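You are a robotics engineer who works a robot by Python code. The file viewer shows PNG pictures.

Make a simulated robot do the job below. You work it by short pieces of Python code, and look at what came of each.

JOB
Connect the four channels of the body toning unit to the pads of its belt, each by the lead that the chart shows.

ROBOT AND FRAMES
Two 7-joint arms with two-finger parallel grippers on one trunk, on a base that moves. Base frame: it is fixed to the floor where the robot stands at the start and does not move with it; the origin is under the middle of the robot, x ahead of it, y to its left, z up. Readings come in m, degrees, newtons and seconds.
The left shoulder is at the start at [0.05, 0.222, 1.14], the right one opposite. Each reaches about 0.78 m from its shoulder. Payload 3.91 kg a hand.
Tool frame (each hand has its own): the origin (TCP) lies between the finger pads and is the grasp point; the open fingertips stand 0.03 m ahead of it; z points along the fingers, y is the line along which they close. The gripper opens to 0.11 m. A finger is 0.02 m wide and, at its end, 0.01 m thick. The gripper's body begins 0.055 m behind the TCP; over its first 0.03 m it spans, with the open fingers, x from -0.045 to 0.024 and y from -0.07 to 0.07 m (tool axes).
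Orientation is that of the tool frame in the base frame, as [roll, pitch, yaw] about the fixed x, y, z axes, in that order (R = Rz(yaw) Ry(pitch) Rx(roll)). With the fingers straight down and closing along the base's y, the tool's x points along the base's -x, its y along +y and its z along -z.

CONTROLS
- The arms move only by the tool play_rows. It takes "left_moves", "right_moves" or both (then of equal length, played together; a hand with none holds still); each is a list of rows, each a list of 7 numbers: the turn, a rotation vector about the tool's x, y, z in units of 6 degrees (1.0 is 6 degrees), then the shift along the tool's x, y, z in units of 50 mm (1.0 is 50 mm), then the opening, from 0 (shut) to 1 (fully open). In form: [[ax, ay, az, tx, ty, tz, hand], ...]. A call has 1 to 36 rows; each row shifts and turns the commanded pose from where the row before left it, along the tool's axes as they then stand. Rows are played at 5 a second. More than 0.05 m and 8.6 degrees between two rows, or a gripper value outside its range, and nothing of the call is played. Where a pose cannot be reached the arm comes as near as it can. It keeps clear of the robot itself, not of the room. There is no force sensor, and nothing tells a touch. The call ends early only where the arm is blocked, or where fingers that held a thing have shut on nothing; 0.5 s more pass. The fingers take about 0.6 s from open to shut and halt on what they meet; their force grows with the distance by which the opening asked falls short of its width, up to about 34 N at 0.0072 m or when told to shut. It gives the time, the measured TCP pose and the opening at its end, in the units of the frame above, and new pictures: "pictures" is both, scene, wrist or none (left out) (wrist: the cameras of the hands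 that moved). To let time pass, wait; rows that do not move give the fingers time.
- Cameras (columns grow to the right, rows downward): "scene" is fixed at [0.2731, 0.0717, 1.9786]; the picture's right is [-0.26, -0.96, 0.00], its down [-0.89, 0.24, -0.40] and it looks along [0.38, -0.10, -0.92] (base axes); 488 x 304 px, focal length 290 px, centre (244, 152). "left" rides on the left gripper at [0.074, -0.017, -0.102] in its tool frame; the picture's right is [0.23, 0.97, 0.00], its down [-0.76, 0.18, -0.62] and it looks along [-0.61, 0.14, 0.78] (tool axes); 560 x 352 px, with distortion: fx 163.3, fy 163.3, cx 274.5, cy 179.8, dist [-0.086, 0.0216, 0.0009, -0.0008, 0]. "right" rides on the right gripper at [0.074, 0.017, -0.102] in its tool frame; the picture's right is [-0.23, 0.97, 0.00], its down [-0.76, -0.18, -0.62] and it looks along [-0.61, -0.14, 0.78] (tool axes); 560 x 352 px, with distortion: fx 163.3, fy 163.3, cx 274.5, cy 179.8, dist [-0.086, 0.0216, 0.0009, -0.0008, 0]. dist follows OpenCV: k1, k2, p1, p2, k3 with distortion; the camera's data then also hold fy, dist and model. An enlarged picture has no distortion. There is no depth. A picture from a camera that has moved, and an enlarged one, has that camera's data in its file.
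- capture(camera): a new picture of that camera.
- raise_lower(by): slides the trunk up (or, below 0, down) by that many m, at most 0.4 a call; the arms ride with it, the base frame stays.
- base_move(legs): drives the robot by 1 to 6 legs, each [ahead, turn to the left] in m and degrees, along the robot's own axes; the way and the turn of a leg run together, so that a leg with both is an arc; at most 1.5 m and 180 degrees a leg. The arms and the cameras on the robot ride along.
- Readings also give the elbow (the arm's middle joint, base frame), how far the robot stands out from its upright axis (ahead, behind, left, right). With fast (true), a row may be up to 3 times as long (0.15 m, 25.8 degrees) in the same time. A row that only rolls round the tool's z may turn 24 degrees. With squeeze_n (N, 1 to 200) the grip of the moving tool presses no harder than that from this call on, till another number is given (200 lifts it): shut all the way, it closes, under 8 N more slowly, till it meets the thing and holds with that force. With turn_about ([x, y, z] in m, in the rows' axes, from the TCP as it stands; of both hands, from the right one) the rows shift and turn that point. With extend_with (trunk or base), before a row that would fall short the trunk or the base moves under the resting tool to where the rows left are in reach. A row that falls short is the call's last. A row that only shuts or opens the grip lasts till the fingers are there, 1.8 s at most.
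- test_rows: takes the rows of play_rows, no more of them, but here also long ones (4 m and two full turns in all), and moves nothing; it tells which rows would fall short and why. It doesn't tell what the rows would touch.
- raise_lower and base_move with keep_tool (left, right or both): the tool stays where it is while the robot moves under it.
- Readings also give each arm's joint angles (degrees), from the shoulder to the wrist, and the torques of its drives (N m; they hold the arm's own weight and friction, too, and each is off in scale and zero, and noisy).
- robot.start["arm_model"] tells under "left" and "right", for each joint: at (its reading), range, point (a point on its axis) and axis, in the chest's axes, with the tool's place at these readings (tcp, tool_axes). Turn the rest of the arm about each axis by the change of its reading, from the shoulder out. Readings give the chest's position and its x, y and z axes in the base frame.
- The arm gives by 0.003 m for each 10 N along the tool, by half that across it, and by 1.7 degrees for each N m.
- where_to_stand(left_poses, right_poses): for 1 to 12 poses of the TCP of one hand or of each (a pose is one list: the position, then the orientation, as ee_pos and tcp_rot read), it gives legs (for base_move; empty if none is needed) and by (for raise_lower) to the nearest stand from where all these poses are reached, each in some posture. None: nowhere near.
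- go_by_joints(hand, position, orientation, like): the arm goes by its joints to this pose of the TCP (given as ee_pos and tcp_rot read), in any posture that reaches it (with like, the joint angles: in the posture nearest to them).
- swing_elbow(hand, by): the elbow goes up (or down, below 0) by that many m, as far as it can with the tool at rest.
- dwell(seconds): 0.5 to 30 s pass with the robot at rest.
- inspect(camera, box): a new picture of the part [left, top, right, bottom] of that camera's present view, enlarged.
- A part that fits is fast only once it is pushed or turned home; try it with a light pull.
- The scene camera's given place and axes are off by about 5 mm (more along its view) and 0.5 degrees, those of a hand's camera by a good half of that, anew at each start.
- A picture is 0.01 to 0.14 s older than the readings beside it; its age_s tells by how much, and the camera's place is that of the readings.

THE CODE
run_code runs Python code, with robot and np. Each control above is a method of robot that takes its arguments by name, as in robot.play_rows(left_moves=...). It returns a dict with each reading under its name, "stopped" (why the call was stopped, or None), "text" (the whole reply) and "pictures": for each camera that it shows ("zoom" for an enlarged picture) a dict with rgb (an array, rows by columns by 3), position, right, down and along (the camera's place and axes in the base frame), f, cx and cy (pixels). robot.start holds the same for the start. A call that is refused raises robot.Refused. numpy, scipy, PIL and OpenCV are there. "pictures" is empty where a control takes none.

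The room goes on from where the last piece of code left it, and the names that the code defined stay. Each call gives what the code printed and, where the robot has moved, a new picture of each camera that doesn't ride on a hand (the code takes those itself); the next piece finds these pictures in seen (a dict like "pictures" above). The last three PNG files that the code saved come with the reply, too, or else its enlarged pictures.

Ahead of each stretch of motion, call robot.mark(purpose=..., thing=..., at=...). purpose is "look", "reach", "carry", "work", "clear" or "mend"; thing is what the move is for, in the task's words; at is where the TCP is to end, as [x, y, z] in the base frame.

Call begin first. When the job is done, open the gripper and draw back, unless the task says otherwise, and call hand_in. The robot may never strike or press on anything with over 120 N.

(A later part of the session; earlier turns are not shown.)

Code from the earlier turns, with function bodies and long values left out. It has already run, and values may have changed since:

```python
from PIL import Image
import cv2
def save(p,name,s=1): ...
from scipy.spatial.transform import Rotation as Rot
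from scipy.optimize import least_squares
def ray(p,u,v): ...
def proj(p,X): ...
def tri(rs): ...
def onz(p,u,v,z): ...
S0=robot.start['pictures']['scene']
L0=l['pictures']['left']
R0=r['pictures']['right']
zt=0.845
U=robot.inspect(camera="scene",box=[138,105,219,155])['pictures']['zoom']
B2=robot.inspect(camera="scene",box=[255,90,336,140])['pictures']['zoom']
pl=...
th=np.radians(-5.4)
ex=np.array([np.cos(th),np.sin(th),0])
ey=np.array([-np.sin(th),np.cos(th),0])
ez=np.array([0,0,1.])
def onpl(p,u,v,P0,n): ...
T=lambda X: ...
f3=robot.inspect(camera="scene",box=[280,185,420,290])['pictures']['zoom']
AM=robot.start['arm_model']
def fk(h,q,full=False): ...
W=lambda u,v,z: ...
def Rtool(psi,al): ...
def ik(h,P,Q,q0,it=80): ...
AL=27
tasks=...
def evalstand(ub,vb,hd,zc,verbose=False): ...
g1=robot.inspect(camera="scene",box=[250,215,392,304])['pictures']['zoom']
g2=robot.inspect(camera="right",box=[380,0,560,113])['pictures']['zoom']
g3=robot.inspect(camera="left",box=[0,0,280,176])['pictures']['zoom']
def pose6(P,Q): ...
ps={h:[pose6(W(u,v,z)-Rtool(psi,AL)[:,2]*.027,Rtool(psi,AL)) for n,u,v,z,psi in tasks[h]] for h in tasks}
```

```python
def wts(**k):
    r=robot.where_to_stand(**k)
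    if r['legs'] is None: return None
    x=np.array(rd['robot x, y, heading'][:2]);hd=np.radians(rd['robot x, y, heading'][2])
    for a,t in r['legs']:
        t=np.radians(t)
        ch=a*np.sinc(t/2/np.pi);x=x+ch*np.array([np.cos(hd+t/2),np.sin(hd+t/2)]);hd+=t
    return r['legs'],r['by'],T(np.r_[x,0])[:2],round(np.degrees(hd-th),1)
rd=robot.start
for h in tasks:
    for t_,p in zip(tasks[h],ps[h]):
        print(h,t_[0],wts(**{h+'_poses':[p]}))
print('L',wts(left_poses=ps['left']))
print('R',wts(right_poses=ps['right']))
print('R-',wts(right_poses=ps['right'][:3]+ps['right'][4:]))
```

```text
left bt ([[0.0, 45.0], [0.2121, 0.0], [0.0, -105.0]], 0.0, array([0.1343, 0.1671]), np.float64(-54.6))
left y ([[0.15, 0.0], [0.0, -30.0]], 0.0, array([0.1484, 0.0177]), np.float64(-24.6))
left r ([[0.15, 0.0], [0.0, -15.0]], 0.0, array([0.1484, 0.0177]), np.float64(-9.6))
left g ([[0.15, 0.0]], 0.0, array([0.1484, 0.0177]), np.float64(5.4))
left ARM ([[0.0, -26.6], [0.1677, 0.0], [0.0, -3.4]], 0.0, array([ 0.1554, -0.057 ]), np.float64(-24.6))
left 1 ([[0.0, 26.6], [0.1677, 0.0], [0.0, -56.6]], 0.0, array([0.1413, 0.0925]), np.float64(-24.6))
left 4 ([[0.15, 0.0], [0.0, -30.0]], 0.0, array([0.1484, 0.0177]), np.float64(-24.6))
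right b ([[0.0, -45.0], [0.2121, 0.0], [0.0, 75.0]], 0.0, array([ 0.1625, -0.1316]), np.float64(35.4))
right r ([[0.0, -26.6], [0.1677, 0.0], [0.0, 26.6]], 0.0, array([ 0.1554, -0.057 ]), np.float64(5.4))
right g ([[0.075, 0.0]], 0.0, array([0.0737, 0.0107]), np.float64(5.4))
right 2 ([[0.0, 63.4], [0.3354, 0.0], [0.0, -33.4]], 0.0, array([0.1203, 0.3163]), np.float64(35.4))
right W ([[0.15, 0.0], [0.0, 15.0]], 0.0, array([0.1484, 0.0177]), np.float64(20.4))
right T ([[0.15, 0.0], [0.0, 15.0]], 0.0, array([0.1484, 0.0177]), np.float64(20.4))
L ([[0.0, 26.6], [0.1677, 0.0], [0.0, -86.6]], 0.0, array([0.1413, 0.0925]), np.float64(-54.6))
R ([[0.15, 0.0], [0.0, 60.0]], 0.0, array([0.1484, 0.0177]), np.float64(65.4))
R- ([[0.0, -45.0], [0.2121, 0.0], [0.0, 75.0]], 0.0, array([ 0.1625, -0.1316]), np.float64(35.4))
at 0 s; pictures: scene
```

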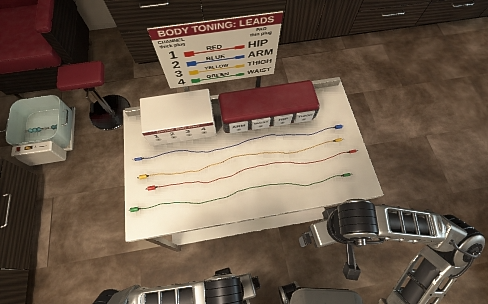

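```python
Qd=Rtool(0,27)
for P in [(1.0,-1.0,1.0),(1.1,-0.9,1.0),(0.95,-1.2,1.0),(1.0,-0.1,1.0),(0.95,-0.1,1.0),(0.92,-.1,1.0)]:
    print(P,wts(right_poses=[pose6(np.array(P),Qd)]))
for P in [(1.0,1.0,1.0),(0.95,0.9,1.0),(0.5,1.3,1.0),(-1.0,0,1.0)]:
    print(P,wts(left_poses=[pose6(np.array(P),Qd)]))
for p in (L0,R0):
    for u in (150,200,250,300,350,400): print(u,onz(p,u,0,.845),onz(p,u,0,.7))
```

```text
(1.0, -1.0, 1.0) ([[0.0, -63.4], [1.0062, 0.0], [0.0, 63.4]], 0.0, array([ 0.5323, -0.8497]), np.float64(5.4))
(1.1, -0.9, 1.0) ([[0.0, -56.3], [1.0817, 0.0], [0.0, 56.3]], 0.0, array([ 0.6813, -0.8358]), np.float64(5.4))
(0.95, -1.2, 1.0) ([[0.0, -67.4], [0.975, 0.0], [0.0, 67.4]], 0.0, array([ 0.4568, -0.8572]), np.float64(5.4))
(1.0, -0.1, 1.0) ([[0.15, 0.0], [0.0, 60.0]], 0.0, array([0.1484, 0.0177]), np.float64(65.4))
(0.95, -0.1, 1.0) ([[0.15, 0.0], [0.0, 60.0]], 0.0, array([0.1484, 0.0177]), np.float64(65.4))
(0.92, -0.1, 1.0) ([[0.15, 0.0], [0.0, 60.0]], 0.0, array([0.1484, 0.0177]), np.float64(65.4))
(1.0, 1.0, 1.0) ([[0.0, 61.4], [0.9397, 0.0], [0.0, -61.4]], 0.0, array([0.3692, 0.8673]), np.float64(5.4))
(0.95, 0.9, 1.0) ([[0.0, 63.4], [0.8385, 0.0], [0.0, -63.4]], 0.0, array([0.3023, 0.7854]), np.float64(5.4))
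(0.5, 1.3, 1.0) ([[0.0, 77.5], [0.6915, 0.0], [0.0, -77.5]], 0.0, array([0.0845, 0.6898]), np.float64(5.4))
(-1.0, 0, 1.0) ([[0.0, 18.4], [-0.4743, 0.0], [0.0, 41.6]], 0.0, array([-0.4349, -0.1878]), np.float64(65.4))
150 [ 0.1437 -0.1749  0.845 ] [ 0.1322 -0.2587  0.7   ]
200 [ 0.1205 -0.0743  0.845 ] [ 0.1019 -0.1272  0.7   ]
250 [0.098  0.0264 0.845 ] [0.0725 0.0044 0.7   ]
300 [0.0745 0.1266 0.845 ] [0.0417 0.1354 0.7   ]
350 [0.0497 0.227  0.845 ] [0.0094 0.2665 0.7   ]
400 [0.0258 0.3275 0.845 ] [-0.0219  0.3979  0.7   ]
150 [ 0.0656 -0.3793  0.845 ] [ 0.0178 -0.4493  0.7   ]
200 [ 0.0919 -0.2684  0.845 ] [ 0.0515 -0.3076  0.7   ]
250 [ 0.119  -0.1577  0.845 ] [ 0.0861 -0.166   0.7   ]
300 [ 0.1448 -0.047   0.845 ] [ 0.119  -0.0246  0.7   ]
350 [0.1694 0.0644 0.845 ] [0.1505 0.1178 0.7   ]
400 [0.1949 0.1756 0.845 ] [0.1831 0.2599 0.7   ]
at 0 s; pictures: scene
```

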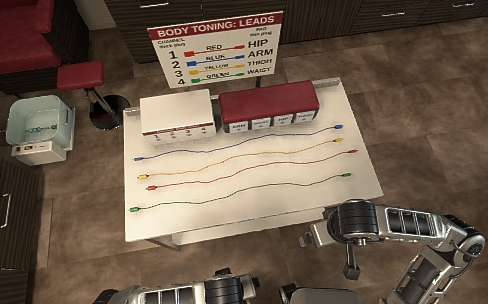

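```python
import time
PL={}
for n,(p,*q) in pl.items():
    P=[onz(p,*x,zt+(.009 if 'thick' in n else .007)) for x in q];dd=P[0]-P[3]
    PL[n]=dict(c=(P[1]+P[2])/2,d=dd/np.linalg.norm(dd))
SK={'1':W(.845,.3581,.89),'2':W(.845,.2941,.89),'3':W(.845,.23,.89),'4':W(.845,.1663,.89),'ARM':W(.8357,.0202,.887),'WAIST':W(.8357,-.0749,.887),'HIP':W(.8357,-.1694,.887),'THIGH':W(.8357,-.2641,.887)}
def zoomat(cam,full,X,mag=6):
    H,Wd=full['rgb'].shape[:2]
    if (np.array(X)-full['position'])@full['along']<=0.01: return None
    u,v=proj(full,X)
    if not(2<u<Wd-2 and 2<v<H-2): return None
    w=Wd/mag;h=H/mag
    l_=min(max(u-w/2,0),Wd-w);t_=min(max(v-h/2,0),H-h)
    return robot.inspect(camera=cam,box=[int(round(l_)),int(round(t_)),int(round(l_+w)),int(round(t_+h))])['pictures']['zoom']
VIEWS={}
def view(name,cam,targets,mag=6):
    full=robot.capture(camera=cam)['pictures'][cam]
    V=dict(cam=cam,full=full,z={})
    if cam!='scene': V['P']=np.array(rd[cam+'_ee_pos']);V['Q']=Rot.from_euler('xyz',rd[cam+'_tcp_rot'],degrees=True).as_matrix()
    for n in targets:
        X=targets[n] if isinstance(targets,dict) else (PL[n]['c'] if n in PL else SK[n])
        z=zoomat(cam,full,X,mag)
        if z is not None: V['z'][n]=z
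    VIEWS[name]=V;return V
from PIL import ImageDraw
def sheet(V,name,keys=None,cols=4,s=.6):
    keys=keys or list(V['z']);ims=[]
    for k in keys:
        im=Image.fromarray(V['z'][k]['rgb']);im=im.resize((int(560*s),int(352*s)));ImageDraw.Draw(im).text((4,4),k,fill=(255,0,255));ims.append(im)
    w,h=ims[0].size;S=Image.new('RGB',(w*min(cols,len(ims)),h*((len(ims)-1)//cols+1)))
    for i,im in enumerate(ims):S.paste(im,(w*(i%cols),h*(i//cols)))
    S.save(name)
t0=time.time()
sheet(view('S0','scene',list(PL)+list(SK)),'s.png');sheet(view('L0','left',list(PL)),'l.png');sheet(view('R0','right',list(PL)),'r.png')
print(time.time()-t0)
for s in [(.28,.11,8,1.14),(.28,.13,5,1.14),(.27,.13,7,1.14),(.28,.10,10,1.14),(.29,.11,8,1.14)]:
    print(s,evalstand(*s))
```

```text
14.82807445526123
(0.28, 0.11, 8, 1.14) [('lbt', 26), ('ly', 23), ('lr', 22), ('lg', 17), ('lARM', 6), ('l1', 43), ('l4', 33), ('rb', 33), ('rr', 35), ('rg', 16), ('r2', 9), ('rW', 34), ('rT', 26)]
(0.28, 0.13, 5, 1.14) [('lbt', 25), ('ly', 22), ('lr', 21), ('lg', 14), ('lARM', 6), ('l1', 47), ('l4', 34), ('rb', 34), ('rr', 35), ('rg', 20), ('r2', 9), ('rW', 37), ('rT', 21)]
(0.27, 0.13, 7, 1.14) [('lbt', 26), ('ly', 23), ('lr', 22), ('lg', 17), ('lARM', 2), ('l1', 45), ('l4', 30), ('rb', 35), ('rr', 36), ('rg', 21), ('r2', 11), ('rW', 37), ('rT', 21)]
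(0.28, 0.1, 10, 1.14) [('lbt', 27), ('ly', 24), ('lr', 22), ('lg', 18), ('lARM', 5), ('l1', 41), ('l4', 32), ('rb', 32), ('rr', 36), ('rg', 14), ('r2', 9), ('rW', 32), ('rT', 28)]
(0.29, 0.11, 8, 1.14) [('lbt', 26), ('ly', 23), ('lr', 21), ('lg', 15), ('lARM', 7), ('l1', 45), ('l4', 34), ('rb', 32), ('rr', 36), ('rg', 15), ('r2', 9), ('rW', 32), ('rT', 27)]
at 0 s; pictures: s.png, l.png, r.png
```

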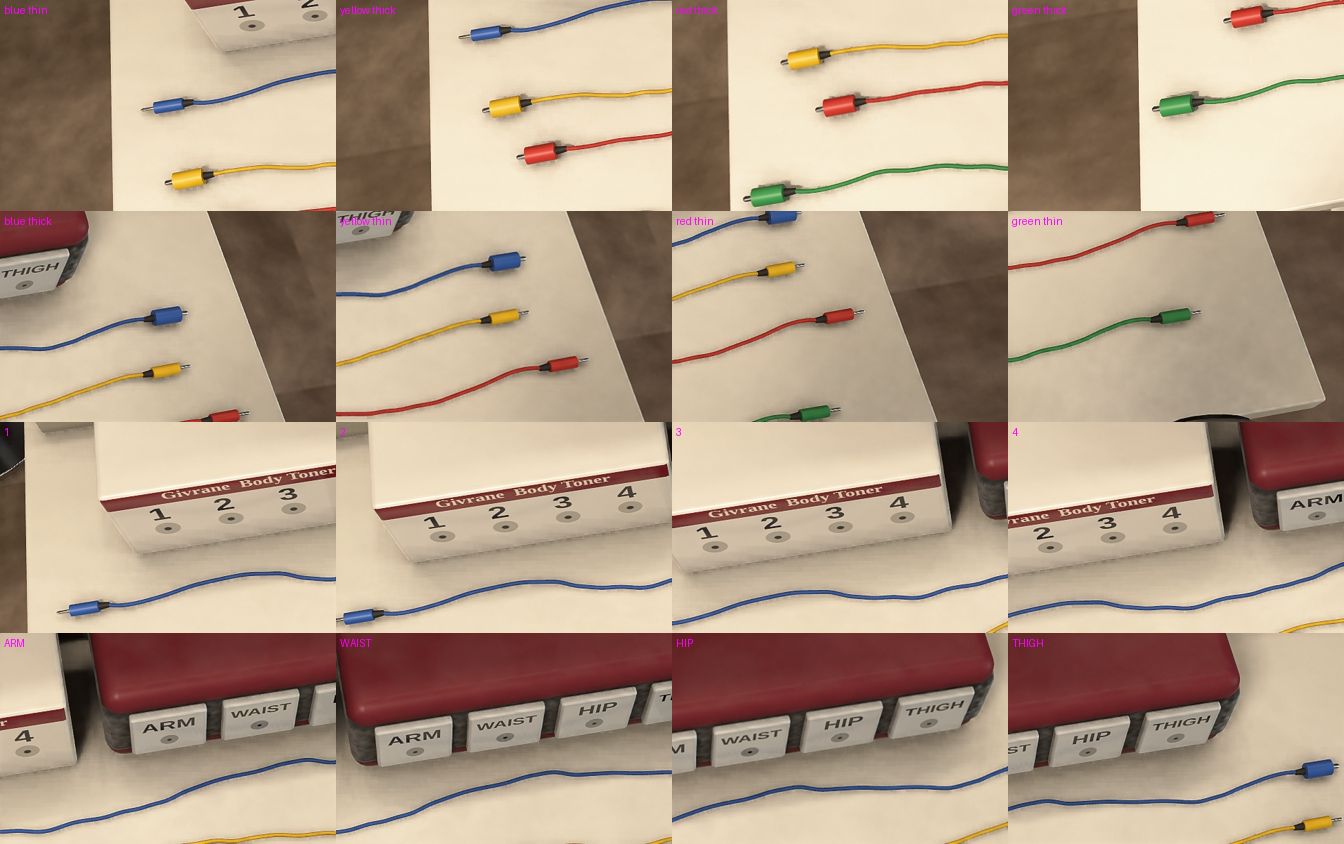

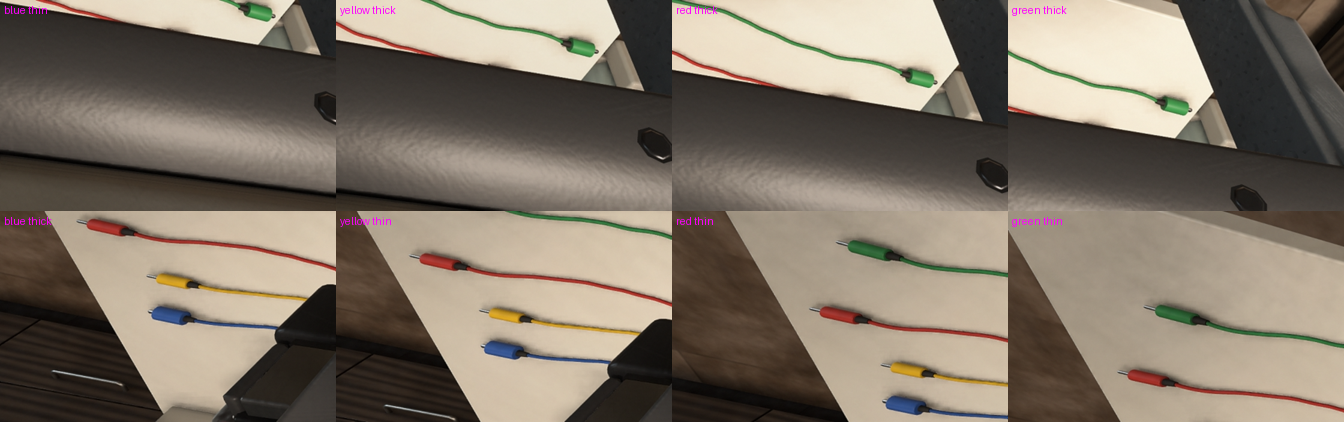

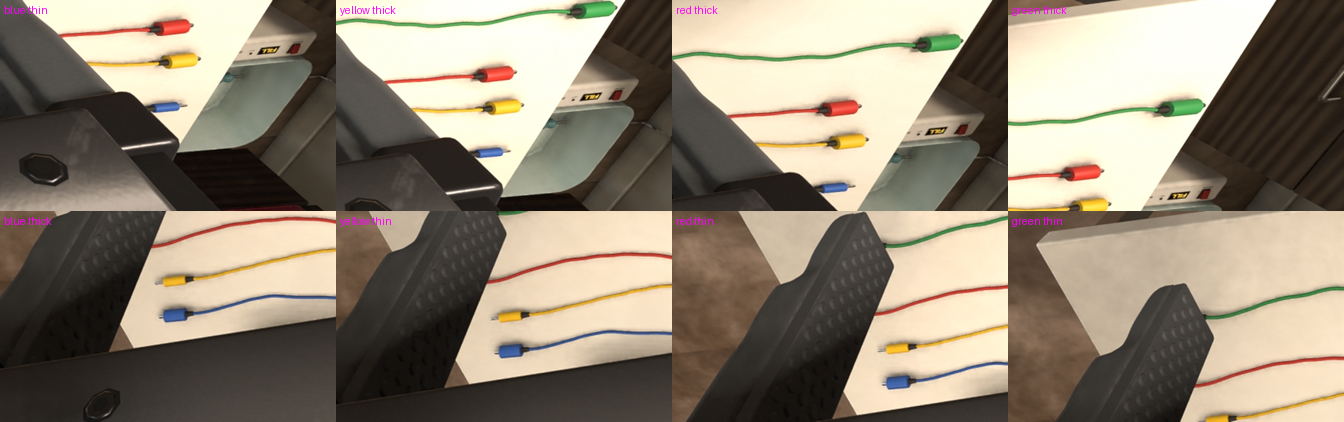

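```python
def drive(legs,x=np.zeros(2),hd=0):
    for a,t in legs:
        t=np.radians(t);ch=a*np.sinc(t/2/np.pi);x=x+ch*np.array([np.cos(hd+t/2),np.sin(hd+t/2)]);hd+=t
    return x,hd
tg=W(.28,.11,0)[:2];hT=8+np.degrees(th)
s=least_squares(lambda p:drive([[p[0],p[1]],[p[0],hT-p[1]]])[0]-tg,[.15,30]).x
legs=[[float(s[0]),float(s[1])],[float(s[0]),float(hT-s[1])]];print(legs)
end=Rot.from_euler('z',hT,degrees=True).apply(rd['right_ee_pos'])+np.r_[tg,0]
robot.mark(purpose="reach",thing="blue lead's thick plug",at=[float(x) for x in end])
rd=robot.base_move(legs=legs);print(rd['text'])
print(T(np.array(rd['chest position'])))
sheet(view('L1','left',list(PL)+list(SK)),'l.png');sheet(view('R1','right',list(PL)+list(SK)),'r.png')
```

```text
[[0.15210281207410506, 30.79420122639553], [0.15210281207410506, -28.194201226395528]]
clock: 6.5
left_ee_pos: [0.4295, 0.2553, 1.2154]
left_tcp_rot: [-180.0, 0.0, -163.7]
left_finger_gap: 0.1099
left_joint angles: [117.9, 32.8, -61.6, 114.1, -46.6, 115.2, -82.2]
left_joint torques: [8.89, -0.22, 4.43, -3.44, 0.04, -0.11, 0.12]
left_elbow: [0.3764, 0.5078, 1.2697]
right_ee_pos: [0.5544, 0.0238, 1.2641]
right_tcp_rot: [180.0, 0.0, -163.8]
right_finger_gap: 0.11
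right_joint angles: [135.2, 36.7, -83.1, 97.7, -45.7, 115.2, -106.3]
right_joint torques: [8.62, -1.2, 4.17, -2.86, -0.15, 0.0, 0.07]
right_elbow: [0.5389, -0.2318, 1.3182]
trunk travel left (down, up): [-0.382, 0.101]
robot x, y, heading: [0.2142, 0.0739, 16.4]
stands out: [0.355, 0.293, 0.437, 0.448]
chest position: [0.2158, 0.074, 1.1405]
chest axes: [[0.9601, 0.2795, 0.0], [-0.2795, 0.9601, 0.0], [0.0, 0.0, 1.0]]
stopped in leg 2: the robot was blocked (the scanner: something stands in the base's way); the commanded pose is now the measured one
[0.2079 0.094  1.1405]
at 6 s; pictures: scene, l.png, r.png
```

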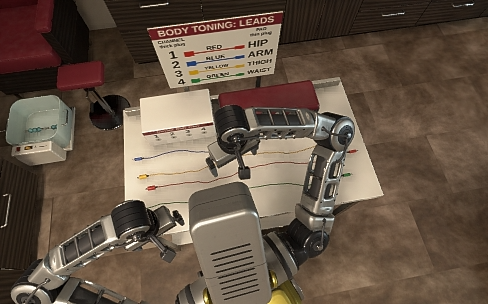

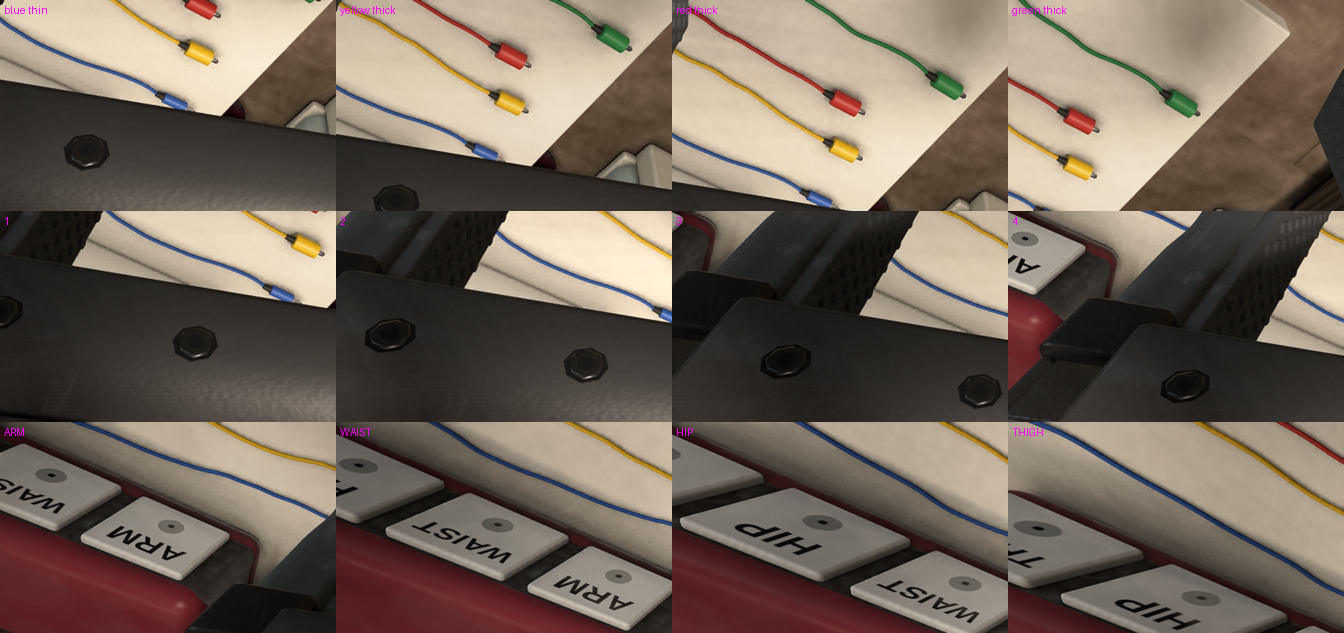

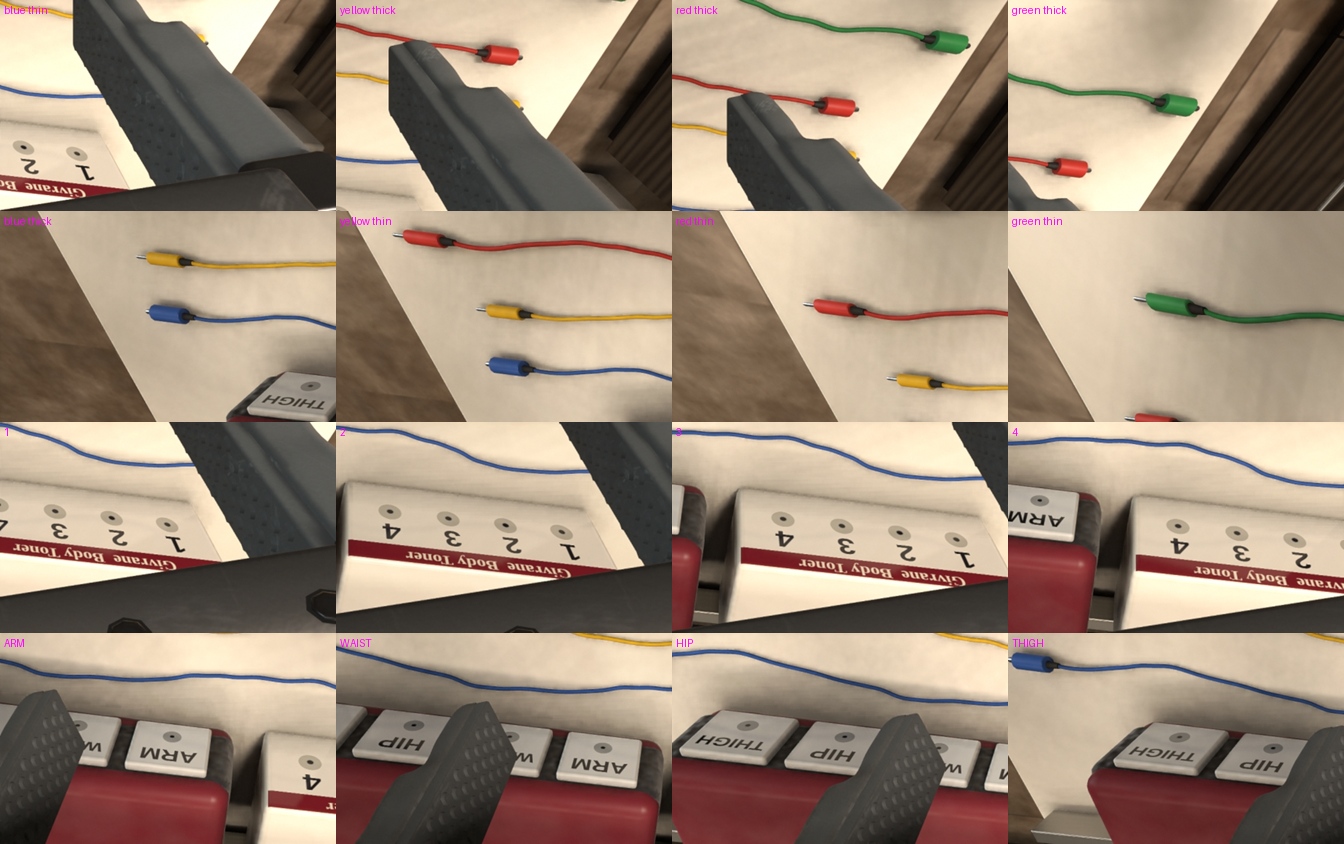

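```python
for hd in (21.7,5,0,-5,-10):
    print(hd,evalstand(.208,.094,hd,1.14))
def camR(p):
    M=np.stack([p['right'],p['down'],p['along']],1);u_,_,vt=np.linalg.svd(M);return u_@vt
for k,V in VIEWS.items():
    if 'P' in V:
        print(k,V['Q'].T@(V['full']['position']-V['P']),Rot.from_matrix(V['Q'].T@camR(V['full'])).as_euler('xyz',degrees=True), set(tuple(z['position']) for z in V['z'].values()))
for k,h in (('L1','left'),('R1','right')):
    V=VIEWS[k]
    for s_,nm in ((-1,'fm'),(1,'fp')):
        V['z'][nm]=zoomat(h,V['full'],V['P']+V['Q']@np.array([0,s_*.055,.018]))
im=np.vstack([np.hstack([cv2.resize(VIEWS[k]['z'][n]['rgb'],(560,352)) if 0 else np.pad(VIEWS[k]['z'][n]['rgb'],((0,352-VIEWS[k]['z'][n]['rgb'].shape[0]),(0,560-VIEWS[k]['z'][n]['rgb'].shape[1]),(0,0))) for n in ('fm','fp')]) for k in ('L1','R1')])
save(im,'f.png',1.3)
print([(n,z['rgb'].shape,z['f'],z['cx'],z['cy']) for n,z in VIEWS['R1']['z'].items()])
```

```text
21.7 [('lbt', -35), ('ly', 28), ('lr', 26), ('lg', 26), ('lARM', -205), ('l1', 12), ('l4', -32), ('rb', 35), ('rr', 41), ('rg', 22), ('r2', 22), ('rW', 40), ('rT', 23)]
5 [('lbt', 29), ('ly', 25), ('lr', 23), ('lg', 20), ('lARM', 2), ('l1', 30), ('l4', 31), ('rb', 36), ('rr', 31), ('rg', 26), ('r2', -82), ('rW', 48), ('rT', 21)]
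0 [('lbt', 28), ('ly', 24), ('lr', 22), ('lg', 18), ('lARM', 13), ('l1', 33), ('l4', 40), ('rb', 30), ('rr', 32), ('rg', 24), ('r2', -144), ('rW', 47), ('rT', 19)]
-5 [('lbt', 27), ('ly', 23), ('lr', 20), ('lg', 17), ('lARM', 22), ('l1', 35), ('l4', 46), ('rb', -3), ('rr', 32), ('rg', 24), ('r2', -207), ('rW', 44), ('rT', 16)]
-10 [('lbt', 26), ('ly', 21), ('lr', 18), ('lg', 18), ('lARM', 30), ('l1', 37), ('l4', 47), ('rb', -22), ('rr', 34), ('rg', 25), ('r2', -275), ('rW', 39), ('rT', 12)]
L0 [ 0.0726 -0.017  -0.103 ] [-38.5797  -0.0952  76.8506] {(np.float64(0.1811), np.float64(0.098), np.float64(1.3174))}
R0 [ 0.0719  0.0164 -0.1012] [-38.3557  -0.1389 103.1657] {(np.float64(0.2374), np.float64(-0.1275), np.float64(1.3663))}
L1 [ 0.0736 -0.0158 -0.1021] [-38.4738  -0.0272  76.7861] {(np.float64(0.3633), np.float64(0.2195), np.float64(1.3175))}
R1 [ 0.074   0.0164 -0.1015] [-38.4621  -0.007  103.1361] {(np.float64(0.4788), np.float64(0.0189), np.float64(1.3656))}
[('blue thin', (350, 560, 3), 896.0, -217.8, 221.1), ('yellow thick', (350, 560, 3), 892.6, -250.4, 329.5), ('red thick', (350, 560, 3), 879.2, -241.7, 411.9), ('green thick', (350, 560, 3), 852.6, -397.6, 505.6), ('blue thick', (350, 560, 3), 852.6, 1089.4, 378.4), ('yellow thin', (350, 560, 3), 851.6, 1094.8, 464.7), ('red thin', (350, 560, 3), 852.6, 1220.1, 580.2), ('green thin', (350, 560, 3), 864.2, 1209.5, 775.4), ('1', (350, 560, 3), 931.8, -81.2, 135.3), ('2', (350, 560, 3), 941.7, 12.1, 147.2), ('3', (350, 560, 3), 949.9, 106.4, 159.1), ('4', (350, 560, 3), 953.9, 204.9, 171.1), ('ARM', (350, 560, 3), 949.9, 438.0, 212.6), ('WAIST', (350, 560, 3), 937.7, 594.2, 230.7), ('HIP', (350, 560, 3), 919.4, 743.2, 248.6), ('THIGH', (350, 560, 3), 888.1, 881.5, 264.8), ('fm', (350, 560, 3), 935.2, 620.0, 209.8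), ('fp', (350, 560, 3), 914.6, -104.0, 350.7)]
at 6 s; pictures: f.png
```

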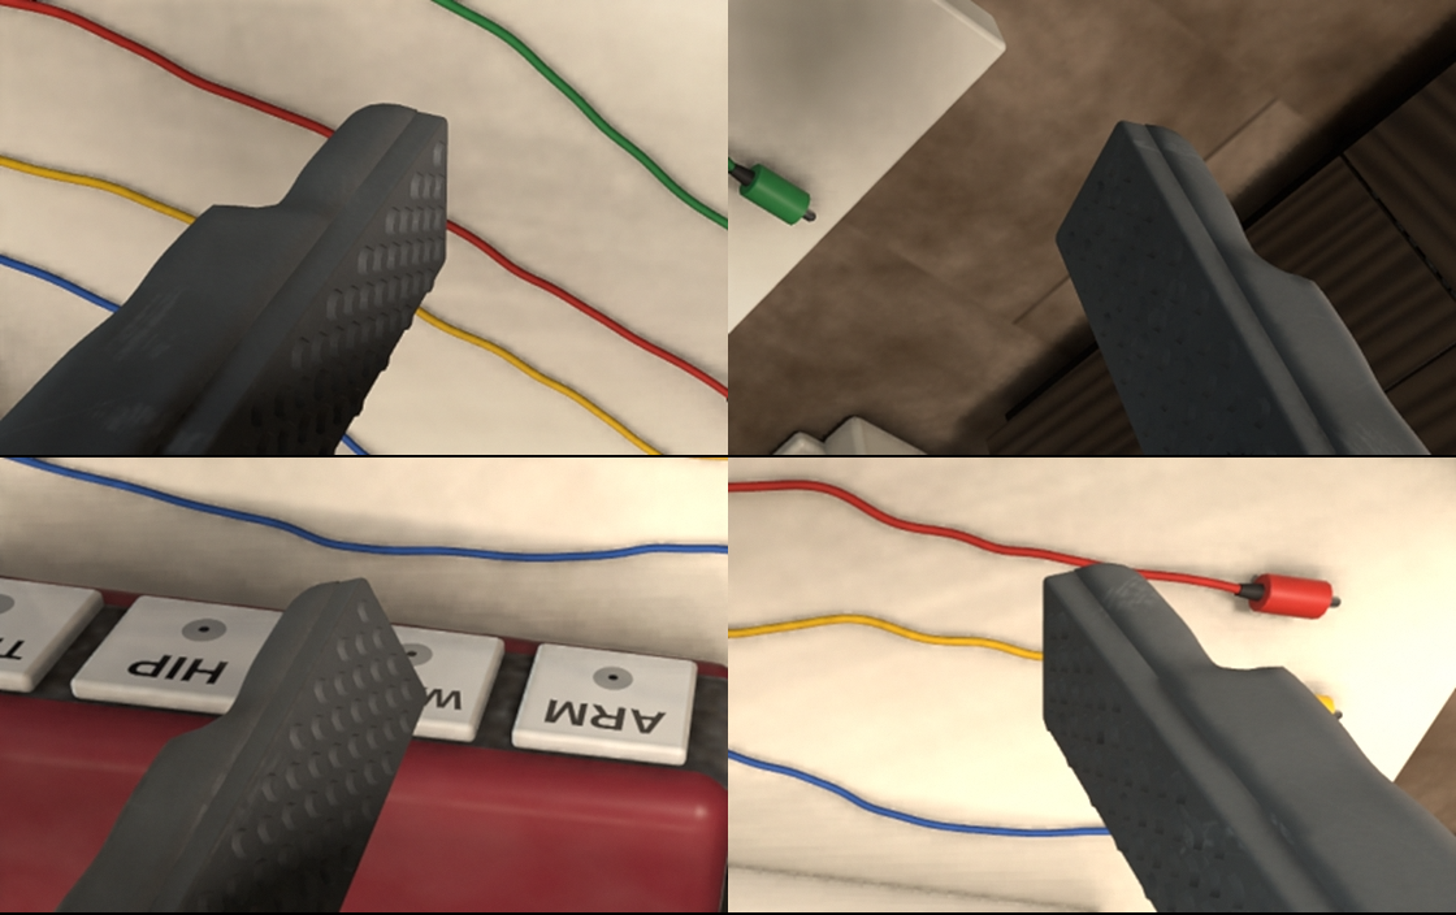

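```python
from scipy.ndimage import map_coordinates, gaussian_filter, label
from scipy.spatial import ConvexHull
HUE={'blue':218,'red':4,'yellow':44,'green':130}
def cmask(rgb,col):
    hsv=cv2.cvtColor(rgb.astype(np.float32)/255,cv2.COLOR_RGB2HSV)
    dh=np.abs((hsv[...,0]-HUE[col]+180)%360-180)
    return (dh<(14 if col in('red','yellow') else 30))&(hsv[...,1]>(.6 if col in('red','yellow') else .35))&(hsv[...,2]>.12)
ANG=np.linspace(0,2*np.pi,48,endpoint=False)
def circ(c,d,r):
    a=np.cross(d,[0,0,1.]);a/=np.linalg.norm(a);b=np.cross(d,a)
    return c+r*(np.outer(np.cos(ANG),a)+np.outer(np.sin(ANG),b))
def cyl(c,d,r,L,ch=.0005):
    return np.vstack([circ(c+d*(L/2-ch),d,r),circ(c-d*(L/2-ch),d,r),circ(c+d*L/2,d,r-ch),circ(c-d*L/2,d,r-ch)])
def outline(uv,n=60):
    h=ConvexHull(uv);P=uv[h.vertices];P=np.vstack([P,P[:1]]);s=np.r_[0,np.cumsum(np.linalg.norm(np.diff(P,axis=0),axis=1))]
    t=(np.arange(n)+.5)/n*s[-1];X=np.stack([np.interp(t,s,P[:,0]),np.interp(t,s,P[:,1])],1)
    i=np.searchsorted(s,t)-1;tg=P[i+1]-P[i];N=np.stack([tg[:,1],-tg[:,0]],1);N/=np.linalg.norm(N,axis=1)[:,None]
    return X,N
def sdist(uv,E):
    eq=ConvexHull(uv).equations;return (E@eq[:,:2].T+eq[:,2]).max(1)
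def edges(rgb,X,N,w,ok):
    im=rgb.astype(float);ts=np.arange(-w-3,w+3.01,.25);out=[]
    for x,n in zip(X,N):
        pts=x+np.outer(ts,n)
        if pts.min()<1 or pts[:,0].max()>im.shape[1]-2 or pts[:,1].max()>im.shape[0]-2: continue
        pr=np.stack([map_coordinates(im[...,c],[pts[:,1],pts[:,0]],order=1) for c in range(3)],1)
        e=ok(pr,ts,w)
        if e is not None: out.append(x+n*e)
    return np.array(out).reshape(-1,2)
def halfcross(pr,ts,i,k=9):
    a=pr[max(i-k,0)];b=pr[min(i+k,len(ts)-1)]
    if np.linalg.norm(a-b)<14: return None
    m=(pr-b)@(a-b)/((a-b)@(a-b))-.5
    js=[j for j in range(max(i-k,0),min(i+k,len(ts)-1)) if m[j]>=0>m[j+1]]
    if len(js)!=1: return None
    j=js[0];return ts[j]+.25*m[j]/(m[j]-m[j+1])
def okplug(col):
    def f(pr,ts,w):
        m=cmask(pr[None],col)[0]
        if not m[:4].all() or m[-4:].any(): return None
        i=np.where(m)[0].max()
        if m[:i].mean()<.8: return None
        if pr[min(i+10,len(ts)-1)].max()<DARK: return None
        return halfcross(pr,ts,i)
    return f
DARK=0
def okring(pr,ts,w):
    g=gaussian_filter(pr.mean(1),2);d=np.gradient(g);i=10+np.argmax(d[10:-10])
    sat=(pr.max(1)-pr.min(1))/np.maximum(pr.max(1),1)
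    if sat[i-9:i+10].max()>.33 or g[i-9]<.45*g[i+9]: return None
    return halfcross(pr,ts,i,8)
G=dict(r={'thick':.009,'thin':.007},L={'thick':.03,'thin':.03},ring={'u':.013,'b':.0095},nrm={'u':ex.copy(),'b':ex.copy()})
kind=lambda n:n.split()[1] if n in PL else ('u' if n in '1234' else 'b')
def findplug(z,n,c=None,d=None,w=3):
    col,k=n.split();c=PL[n]['c'] if c is None else c;d=PL[n]['d'] if d is None else d
    uv=proj(z,cyl(c,d,G['r'][k],G['L'][k]));rp=G['r'][k]*z['f']/((c-z['position'])@z['along'])
    ks=max(3,int(rp*.9))|1
    m=cv2.morphologyEx(cmask(z['rgb'],col).astype(np.uint8),cv2.MORPH_CLOSE,np.ones((3,3),np.uint8))
    m=cv2.morphologyEx(m,cv2.MORPH_OPEN,cv2.getStructuringElement(cv2.MORPH_ELLIPSE,(ks,ks)))
    nl,lb,st,ce=cv2.connectedComponentsWithStats(m);A=ConvexHull(uv).volume;c0=outline(uv)[0].mean(0)
    cand=[(np.linalg.norm(ce[i]-c0),i) for i in range(1,nl) if .6<st[i,4]/A<1.4]
    if not cand or min(cand)[0]>max(40,rp*1.5): return None
    uv=uv+ce[min(cand)[1]]-c0
    for ww in (max(w,rp*.25),w):
        E=edges(z['rgb'],*outline(uv),ww,okplug(col))
        if len(E)<20: return None
        m0=uv.mean(0);tf=lambda p:(uv-m0)@np.array([[1+p[2],p[3]],[-p[3],1+p[2]]])+m0+p[:2]
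        uv=tf(least_squares(lambda p:sdist(tf(p),E),np.zeros(4),loss='cauchy',f_scale=.7,x_scale=[1,1,.02,.02]).x)
    return E
def findsock(z,n,c=None,rad=45):
    k=kind(n);c=SK[n] if c is None else c
    uv=proj(z,circ(c,G['nrm'][k],G['ring'][k]));hv=proj(z,circ(c,G['nrm'][k],.0036 if k=='u' else .0022));big=proj(z,circ(c,G['nrm'][k],G['ring'][k]*1.25))
    o=np.floor(big.min(0)).astype(int);sz=np.ceil(big.max(0)).astype(int)-o+1
    t=np.full((sz[1],sz[0]),200,np.uint8)
    cv2.fillPoly(t,[np.round((uv-o)*16).astype(np.int32)],150,cv2.LINE_AA,4);cv2.fillPoly(t,[np.round((hv-o)*16).astype(np.int32)],40,cv2.LINE_AA,4)
    g=cv2.cvtColor(z['rgb'],cv2.COLOR_RGB2GRAY)
    if t.shape[0]>=g.shape[0] or t.shape[1]>=g.shape[1]: return None
    R=cv2.matchTemplate(g,t,cv2.TM_CCOEFF_NORMED);yy,xx=np.mgrid[:R.shape[0],:R.shape[1]]
    R[(xx-o[0])**2+(yy-o[1])**2>rad**2]=-1
    if R.max()<.7: return None
    j,i=np.unravel_index(R.argmax(),R.shape);uv=uv+np.array([i,j])-o
    for ww in (max(2,sz.min()*.04),1.5):
        E=edges(z['rgb'],*outline(uv),ww,okring)
        if len(E)<20: return None
        m0=uv.mean(0);tf=lambda p:(uv-m0)*(1+p[2])+m0+p[:2]
        uv=tf(least_squares(lambda p:sdist(tf(p),E),np.zeros(3),loss='cauchy',f_scale=.7,x_scale=[1,1,.02]).x)
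    return E
def detect(V,skip=()):
    V['E']={}
    for n,z in V['z'].items():
        if n in skip: continue
        E=findplug(z,n) if n in PL else findsock(z,n) if n in SK else None
        if E is not None: V['E'][n]=E
def esheet(names,fn,cols=9,S=150):
    ims=[]
    for k in names:
        V=VIEWS[k]
        for n,E in V['E'].items():
            c=(E.min(0)+E.max(0))/2;h=(E.max(0)-E.min(0)).max()*.75;s=S/2/h
            M=np.array([[s,0,S/2-s*c[0]],[0,s,S/2-s*c[1]]]);im=cv2.warpAffine(V['z'][n]['rgb'],M,(S,S),flags=cv2.INTER_CUBIC)
            for e in E@M[:,:2].T+M[:,2]: im[int(round(e[1])),int(round(e[0]))]=(255,0,255)
            cv2.putText(im,k+' '+n,(2,10),0,.35,(0,0,255));ims.append(im)
    while len(ims)%cols: ims.append(np.zeros_like(ims[0]))
    save(np.vstack([np.hstack(ims[i:i+cols]) for i in range(0,len(ims),cols)]),fn)
for V in VIEWS.values(): detect(V)
esheet(list(VIEWS),'e.png')
```

```text
at 6 s; pictures: e.png
```

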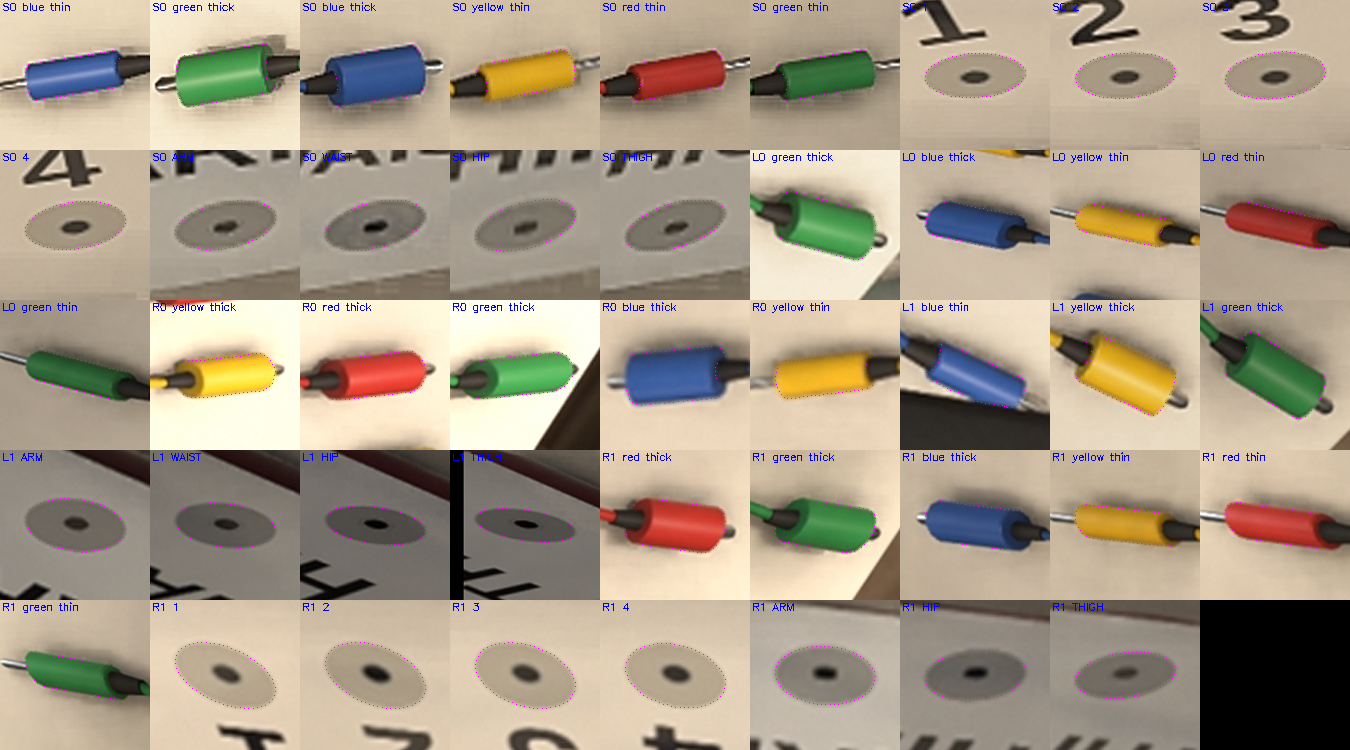

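```python
def cmask(rgb,col):
    hsv=cv2.cvtColor(rgb.astype(np.float32)/255,cv2.COLOR_RGB2HSV)
    dh=np.abs((hsv[...,0]-HUE[col]+180)%360-180)
    return (dh<(14 if col in('red','yellow') else 30))&(hsv[...,1]>{'red':.4,'yellow':.47}.get(col,.3))&(hsv[...,2]>.12)
for V in VIEWS.values(): detect(V)
VIEWS['L1']['E'].pop('blue thin',None)
from scipy.sparse import lil_matrix
SG={'left':-1,'right':1}
MR={h:Rot.from_euler('xyz',[-38.47,0,90+SG[h]*13.16],degrees=True).as_matrix() for h in SG}
MP={h:np.array([.0737,SG[h]*.0168,-.102]) for h in SG}
FING=[('L1','fm',1,-1,(446,119)),('L1','fm',-1,-1,(446,263)),('L1','fp',1,1,(1122-728,121)),('L1','fp',-1,1,(1056-728,238)),
('R1','fm',1,-1,(364,578-457.6)),('R1','fm',-1,-1,(426,695-457.6)),('R1','fp',1,1,(1044-728,577-457.6)),('R1','fp',-1,1,(1044-728,719-457.6))]
rv=lambda r:Rot.from_rotvec(r).as_matrix()
lg=lambda R:Rot.from_matrix(R).as_rotvec()
PAR={}
def par(k,v):
    if k not in PAR: PAR[k]=np.atleast_1d(np.array(v,float))
    return k
par('zt',.845);par('thick',[.009,.03]);par('thin',[.007,.03]);par('fing',[.009,.03]);par('bias',[0,0])
par('u',[*((SK['2']+SK['3'])/2),th,.064,.013]);par('b',[*((SK['WAIST']+SK['HIP'])/2),th,.095,.0095])
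for n in PL: par(n,[*PL[n]['c'][:2],np.arctan2(PL[n]['d'][1],PL[n]['d'][0])])
for c in ('left','right','scene'): par('m'+c,np.zeros(6))
IDX={'1':1.5,'2':.5,'3':-.5,'4':-1.5,'ARM':1.5,'WAIST':.5,'HIP':-.5,'THIGH':-1.5}
def sockgeo(P,n):
    q=P[kind(n)];d=np.array([np.cos(q[3]),np.sin(q[3]),0]);return q[:3]+np.cross(ez,d)*q[4]*IDX[n],d,q[5]
def pluggeo(P,n):
    q=P[n];r,L=P[kind(n)];return np.array([q[0],q[1],P['zt'][0]+r]),np.array([np.cos(q[2]),np.sin(q[2]),0]),r,L
def toolpose(P,k):
    V=VIEWS[k];q=P.get('v'+k,np.zeros(6));return V['P']+q[:3],V['Q']@rv(q[3:])
def mount(P,h):
    m=P['m'+h];return MP[h]+m[:3],MR[h]@rv(m[3:])
def campose(P,k):
    V=VIEWS[k];h=V['cam']
    if h=='scene': m=P['mscene'];return V['full']['position']+m[:3],camR(V['full'])@rv(m[3:])
    p,Q=toolpose(P,k);a,B=mount(P,h);return p+Q@a,Q@B
def recam(z,o,R):
    z=dict(z);z.update(position=o,right=R[:,0],down=R[:,1],along=R[:,2]);return z
def heldgeo(P,g):
    q=P[g];return q[:3],np.array([-np.cos(q[3])*np.cos(q[4]),np.sin(q[4]),np.sin(q[3])*np.cos(q[4])])
EXTRA=[]
def factors(use=None):
    F=[]
    F.append((['mscene'],lambda P:P['mscene']/np.r_[.005,.005,.01,[.008]*3]))
    for h in SG: F.append((['m'+h],lambda P,h=h:P['m'+h]/np.r_[[.003]*3,[.005]*3]))
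    F.append((['fing'],lambda P:(P['fing']-[.009,.03])/[.002,.0007]));F.append((['bias'],lambda P:P['bias']/.3))
    for k,n,sx,sy,uv in FING:
        h=VIEWS[k]['cam'];uv=(np.array(uv)+.5)/1.3-.5
        F.append((['m'+h,'fing'],lambda P,h=h,z=VIEWS[k]['z'][n],sx=sx,sy=sy,uv=uv:(proj(recam(z,*mount(P,h)),[sx*P['fing'][0],sy*.0553,P['fing'][1]])-uv)/2.5))
    for k,V in VIEWS.items():
        if use is not None and k not in use: continue
        h=V['cam'];keys=['m'+h]
        if h!='scene':
            keys.append(par('v'+k,np.zeros(6)))
            def pr(P,k=k,V=V,h=h,Rc=camR(V['full'])):
                p,Q=toolpose(P,k);s=np.r_[[.0006]*3,[.0013]*3]
                return np.r_[P['v'+k]/s,np.r_[p+Q@MP[h]-V['full']['position'],lg((Q@MR[h]).T@Rc)]/s]
            F.append((['v'+k],pr))
        for n,E in V['E'].items():
            z=V['z'][n]
            def f(P,k=k,n=n,E=E,z=z,V=V):
                zz=recam(z,*campose(P,k))
                if n in PL: e=sdist(proj(zz,cyl(*pluggeo(P,n))),E)-P['bias'][0]
                elif n in SK: e=sdist(proj(zz,circ(*sockgeo(P,n))),E)-P['bias'][1]
                else: e=sdist(proj(recam(z,*mount(P,V['cam'])),cyl(*heldgeo(P,V['held'][0]),*P[kind(V['held'][1])])),E)-P['bias'][0]
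                V.setdefault('res',{})[n]=e
                return np.sign(e)*.6*np.sqrt(np.log1p((e/.6)**2))/.7
            F.append((keys+['bias']+([n,kind(n),'zt'] if n in PL else [kind(n)] if n in SK else [V['held'][0],kind(V['held'][1])]),f))
    return F+EXTRA
def solve(free=None,use=None,it=12):
    global COV,OFF
    F=factors(use);free=free or sorted({k for ks,_ in F for k in ks})
    F=[f for f in F if set(f[0])&set(free)];OFF={};N=0
    for k in free: OFF[k]=N;N+=len(PAR[k])
    for i in range(it):
        H=np.eye(N)*1e2;g=np.zeros(N);c=0
        for ks,f in F:
            ids=[];J=[];r0=f(PAR)
            for k in ks:
                if k not in OFF: continue
                for j in range(len(PAR[k])):
                    PAR[k][j]+=1e-6;J.append((f(PAR)-r0)/1e-6);PAR[k][j]-=1e-6;ids.append(OFF[k]+j)
            J=np.array(J);H[np.ix_(ids,ids)]+=J@J.T;g[ids]+=J@r0;c+=r0@r0
        dx=-np.linalg.solve(H,g);old={k:PAR[k].copy() for k in free};best=None
        for s in (1,.5,.25,.12,.05,0):
            for k in free: PAR[k]=old[k]+s*dx[OFF[k]:OFF[k]+len(old[k])]
            c2=sum((f(PAR)**2).sum() for _,f in F)
            if best is None or c2<best[0]: best=(c2,s)
            elif best[0]<c: break
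        for k in free: PAR[k]=old[k]+best[1]*dx[OFF[k]:OFF[k]+len(old[k])]
        if c-best[0]<.05: break
    for _,f in F:f(PAR)
    COV=np.linalg.inv(H)
    for n in PL: PL[n]['c'],PL[n]['d'],G['r'][kind(n)],G['L'][kind(n)]=pluggeo(PAR,n)
    for n in SK: SK[n],G['nrm'][kind(n)],G['ring'][kind(n)]=sockgeo(PAR,n)
    print('cost',round(best[0],1),'iters',i+1)
def sd(k): return np.sqrt(np.diag(COV))[OFF[k]:OFF[k]+len(PAR[k])]
def report(ks=None):
    for k in ks or OFF: print(k,np.round(PAR[k]*1000,2),'+-',np.round(sd(k)*1000,2))
t0=time.time();solve(it=40);print(time.time()-t0);report()
for k,V in VIEWS.items(): print(k,{n:round(float(np.median(np.abs(e))),2) for n,e in V['res'].items()})
```

```text
cost 385.1 iters 8
2.247030258178711
b [ 802.59 -192.04  907.01  -89.87   92.21    9.17] +- [1.21 0.71 1.11 1.63 0.17 0.04]
bias [ 58.87 -58.1 ] +- [73.87 54.33]
blue thick [  736.43  -476.97 -1661.74] +- [1.44 1.16 6.52]
blue thin [ 814.4   372.77 1479.8 ] +- [1.12 0.94 8.61]
fing [ 9.53 29.96] +- [0.16 0.66]
green thick [ 610.12  412.62 1469.38] +- [0.81 0.79 4.57]
green thin [  526.27  -424.92 -1672.52] +- [1.06 1.   4.67]
mleft [ 0.45 -2.21 -0.34 -0.81 -5.62 -5.35] +- [0.29 0.27 0.77 1.04 1.18 1.3 ]
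mright [ 0.91  0.41 -0.12  2.34 -0.82 -2.79] +- [0.33 0.27 0.77 1.22 1.11 1.31]
mscene [ 4.08  3.44 -9.6  -4.94  4.16 -0.56] +- [1.8  1.5  1.38 1.84 1.41 1.42]
red thick [ 677.05  337.36 1496.17] +- [0.87 0.73 5.49]
red thin [  614.93  -489.85 -1646.69] +- [1.26 1.14 5.28]
thick [ 8.24 28.04] +- [0.05 0.11]
thin [ 5.84 27.91] +- [0.05 0.16]
u [847.61 178.42 907.27 -90.84  62.06  12.12] +- [1.1  0.72 1.13 1.65 0.12 0.06]
vL0 [ 0.72 -0.02  0.53  0.84 -1.72 -0.86] +- [0.34 0.37 0.33 0.7  0.75 0.67]
vL1 [-0.12  0.57 -0.08  0.39  0.66  0.38] +- [0.35 0.35 0.35 0.71 0.75 0.7 ]
vR0 [ 0.77 -0.21 -0.57  0.44  1.63 -0.13] +- [0.35 0.39 0.34 0.69 0.74 0.68]
vR1 [ 0.   -0.42  0.1   0.76 -0.18 -0.14] +- [0.36 0.33 0.31 0.69 0.74 0.7 ]
yellow thick [ 732.15  363.09 1506.79] +- [0.98 0.82 7.48]
yellow thin [  679.09  -452.61 -1638.04] +- [1.31 1.08 5.6 ]
zt [857.62] +- [1.17]
S0 {'blue thin': 0.09, 'yellow thick': 0.18, 'red thick': 0.13, 'green thick': 0.16, 'blue thick': 0.13, 'yellow thin': 0.13, 'red thin': 0.07, 'green thin': 0.13, '1': 0.09, '2': 0.05, '3': 0.05, '4': 0.07, 'ARM': 0.15, 'WAIST': 0.11, 'HIP': 0.13, 'THIGH': 0.08}
L0 {'green thick': 0.13, 'blue thick': 0.13, 'yellow thin': 0.18, 'red thin': 0.14, 'green thin': 0.11}
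R0 {'blue thin': 0.08, 'yellow thick': 0.19, 'red thick': 0.14, 'green thick': 0.18, 'blue thick': 0.13, 'yellow thin': 0.13}
L1 {'yellow thick': 0.13, 'red thick': 0.22, 'green thick': 0.22, 'ARM': 0.1, 'WAIST': 0.14, 'HIP': 0.18, 'THIGH': 0.11}
R1 {'red thick': 0.24, 'green thick': 0.19, 'blue thick': 0.24, 'yellow thin': 0.08, 'red thin': 0.09, 'green thin': 0.14, '1': 0.09, '2': 0.13, '3': 0.13, '4': 0.18, 'ARM': 0.14, 'HIP': 0.13, 'THIGH': 0.06}
at 6 s; pictures: none, as the robot has not moved
```

```python
th=float((PAR['u'][3]+PAR['b'][3])/2);ex=np.array([np.cos(th),np.sin(th),0]);ey=np.array([-np.sin(th),np.cos(th),0])
cs=lambda z:recam(z,*campose(PAR,'S0'))
for n in SK: print(n,T(SK[n]))
for n in PL: print(n,T(PL[n]['c']),np.degrees(PAR[n][2]-th).round(1))
print('THIGH pad TR,BR',T(onpl(cs(B2),722/2,265/2,SK['THIGH'],ex)),T(onpl(cs(B2),679/2,372/2,SK['THIGH'],ex)))
print('belt foot',T(onz(cs(B2),452/2,398/2,PAR['zt'][0]+.005)),T(onz(cs(B2),733/2,318/2,PAR['zt'][0]+.012)))
for z in (.98,.99,1.0): print('belt top corner',T(onz(cs(B2),778/2,185/2,z)),T(onz(cs(B2),500/2,235/2,z)))
print('unit',[T(onpl(cs(U),u/2,v/2,SK['1'],ex)) for u,v in ((47,335),(906,203),(158,496),(941,371))])
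V=VIEWS['R0'];p,Q=toolpose(PAR,'R0')
for nm,u,v,zz in [('cube',444,497,-.11),('cube',551,495,-.11),('cube',530,552,-.11),('cube',465,446,-.11),('body',272,225,-.11),('body',310,360,-.11),('flange',353,240,-.125),('flange',460,340,-.125),('lump',328,165,-.09)]:
    print(nm,Q.T@(onz(cs(f3),u/2,v/2,p[2]-zz)-p))
```

```text
1 [0.8281 0.3473 0.9073]
2 [0.8281 0.2852 0.9073]
3 [0.828  0.2231 0.9073]
4 [0.828  0.1611 0.9073]
ARM [0.8166 0.0195 0.907 ]
WAIST [ 0.8166 -0.0727  0.907 ]
HIP [ 0.8167 -0.1649  0.907 ]
THIGH [ 0.8167 -0.2571  0.907 ]
blue thin [0.7774 0.4447 0.8635] 90.0
yellow thick [0.6964 0.4277 0.8659] 91.5
red thick [0.6438 0.3971 0.8659] 90.9
green thick [0.5704 0.466  0.8659] 89.4
blue thick [ 0.7765 -0.4086  0.8659] -90.0
yellow thin [ 0.7172 -0.3895  0.8635] -88.7
red thin [ 0.6566 -0.4324  0.8635] -89.2
green thin [ 0.5625 -0.3757  0.8635] -90.7
THIGH pad TR,BR [ 0.8167 -0.293   0.9577] [ 0.8167 -0.2946  0.8843]
belt foot [ 0.8316 -0.2191  0.8626] [ 0.8423 -0.3251  0.8696]
belt top corner [ 0.831  -0.3109  0.98  ] [ 0.8284 -0.2155  0.98  ]
belt top corner [ 0.8253 -0.3067  0.99  ] [ 0.8227 -0.2123  0.99  ]
belt top corner [ 0.8197 -0.3026  1.    ] [ 0.8171 -0.2091  1.    ]
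unit [array([0.8281, 0.3892, 0.9846]), array([0.8281, 0.1167, 0.9843]), array([0.8281, 0.39  , 0.8617]), array([0.8281, 0.1157, 0.8628])]
cube [ 0.075   0.0344 -0.11  ]
cube [ 0.0837  0.0003 -0.11  ]
cube [ 0.0977  0.014  -0.11  ]
cube [ 0.0623  0.0215 -0.11  ]
body [-0.0223  0.0578 -0.11  ]
body [ 0.0232  0.0613 -0.11  ]
flange [-0.009   0.0372 -0.125 ]
flange [ 0.0307  0.0151 -0.125 ]
lump [-0.039  0.025 -0.09 ]
at 6 s; pictures: none, as the robot has not moved
```

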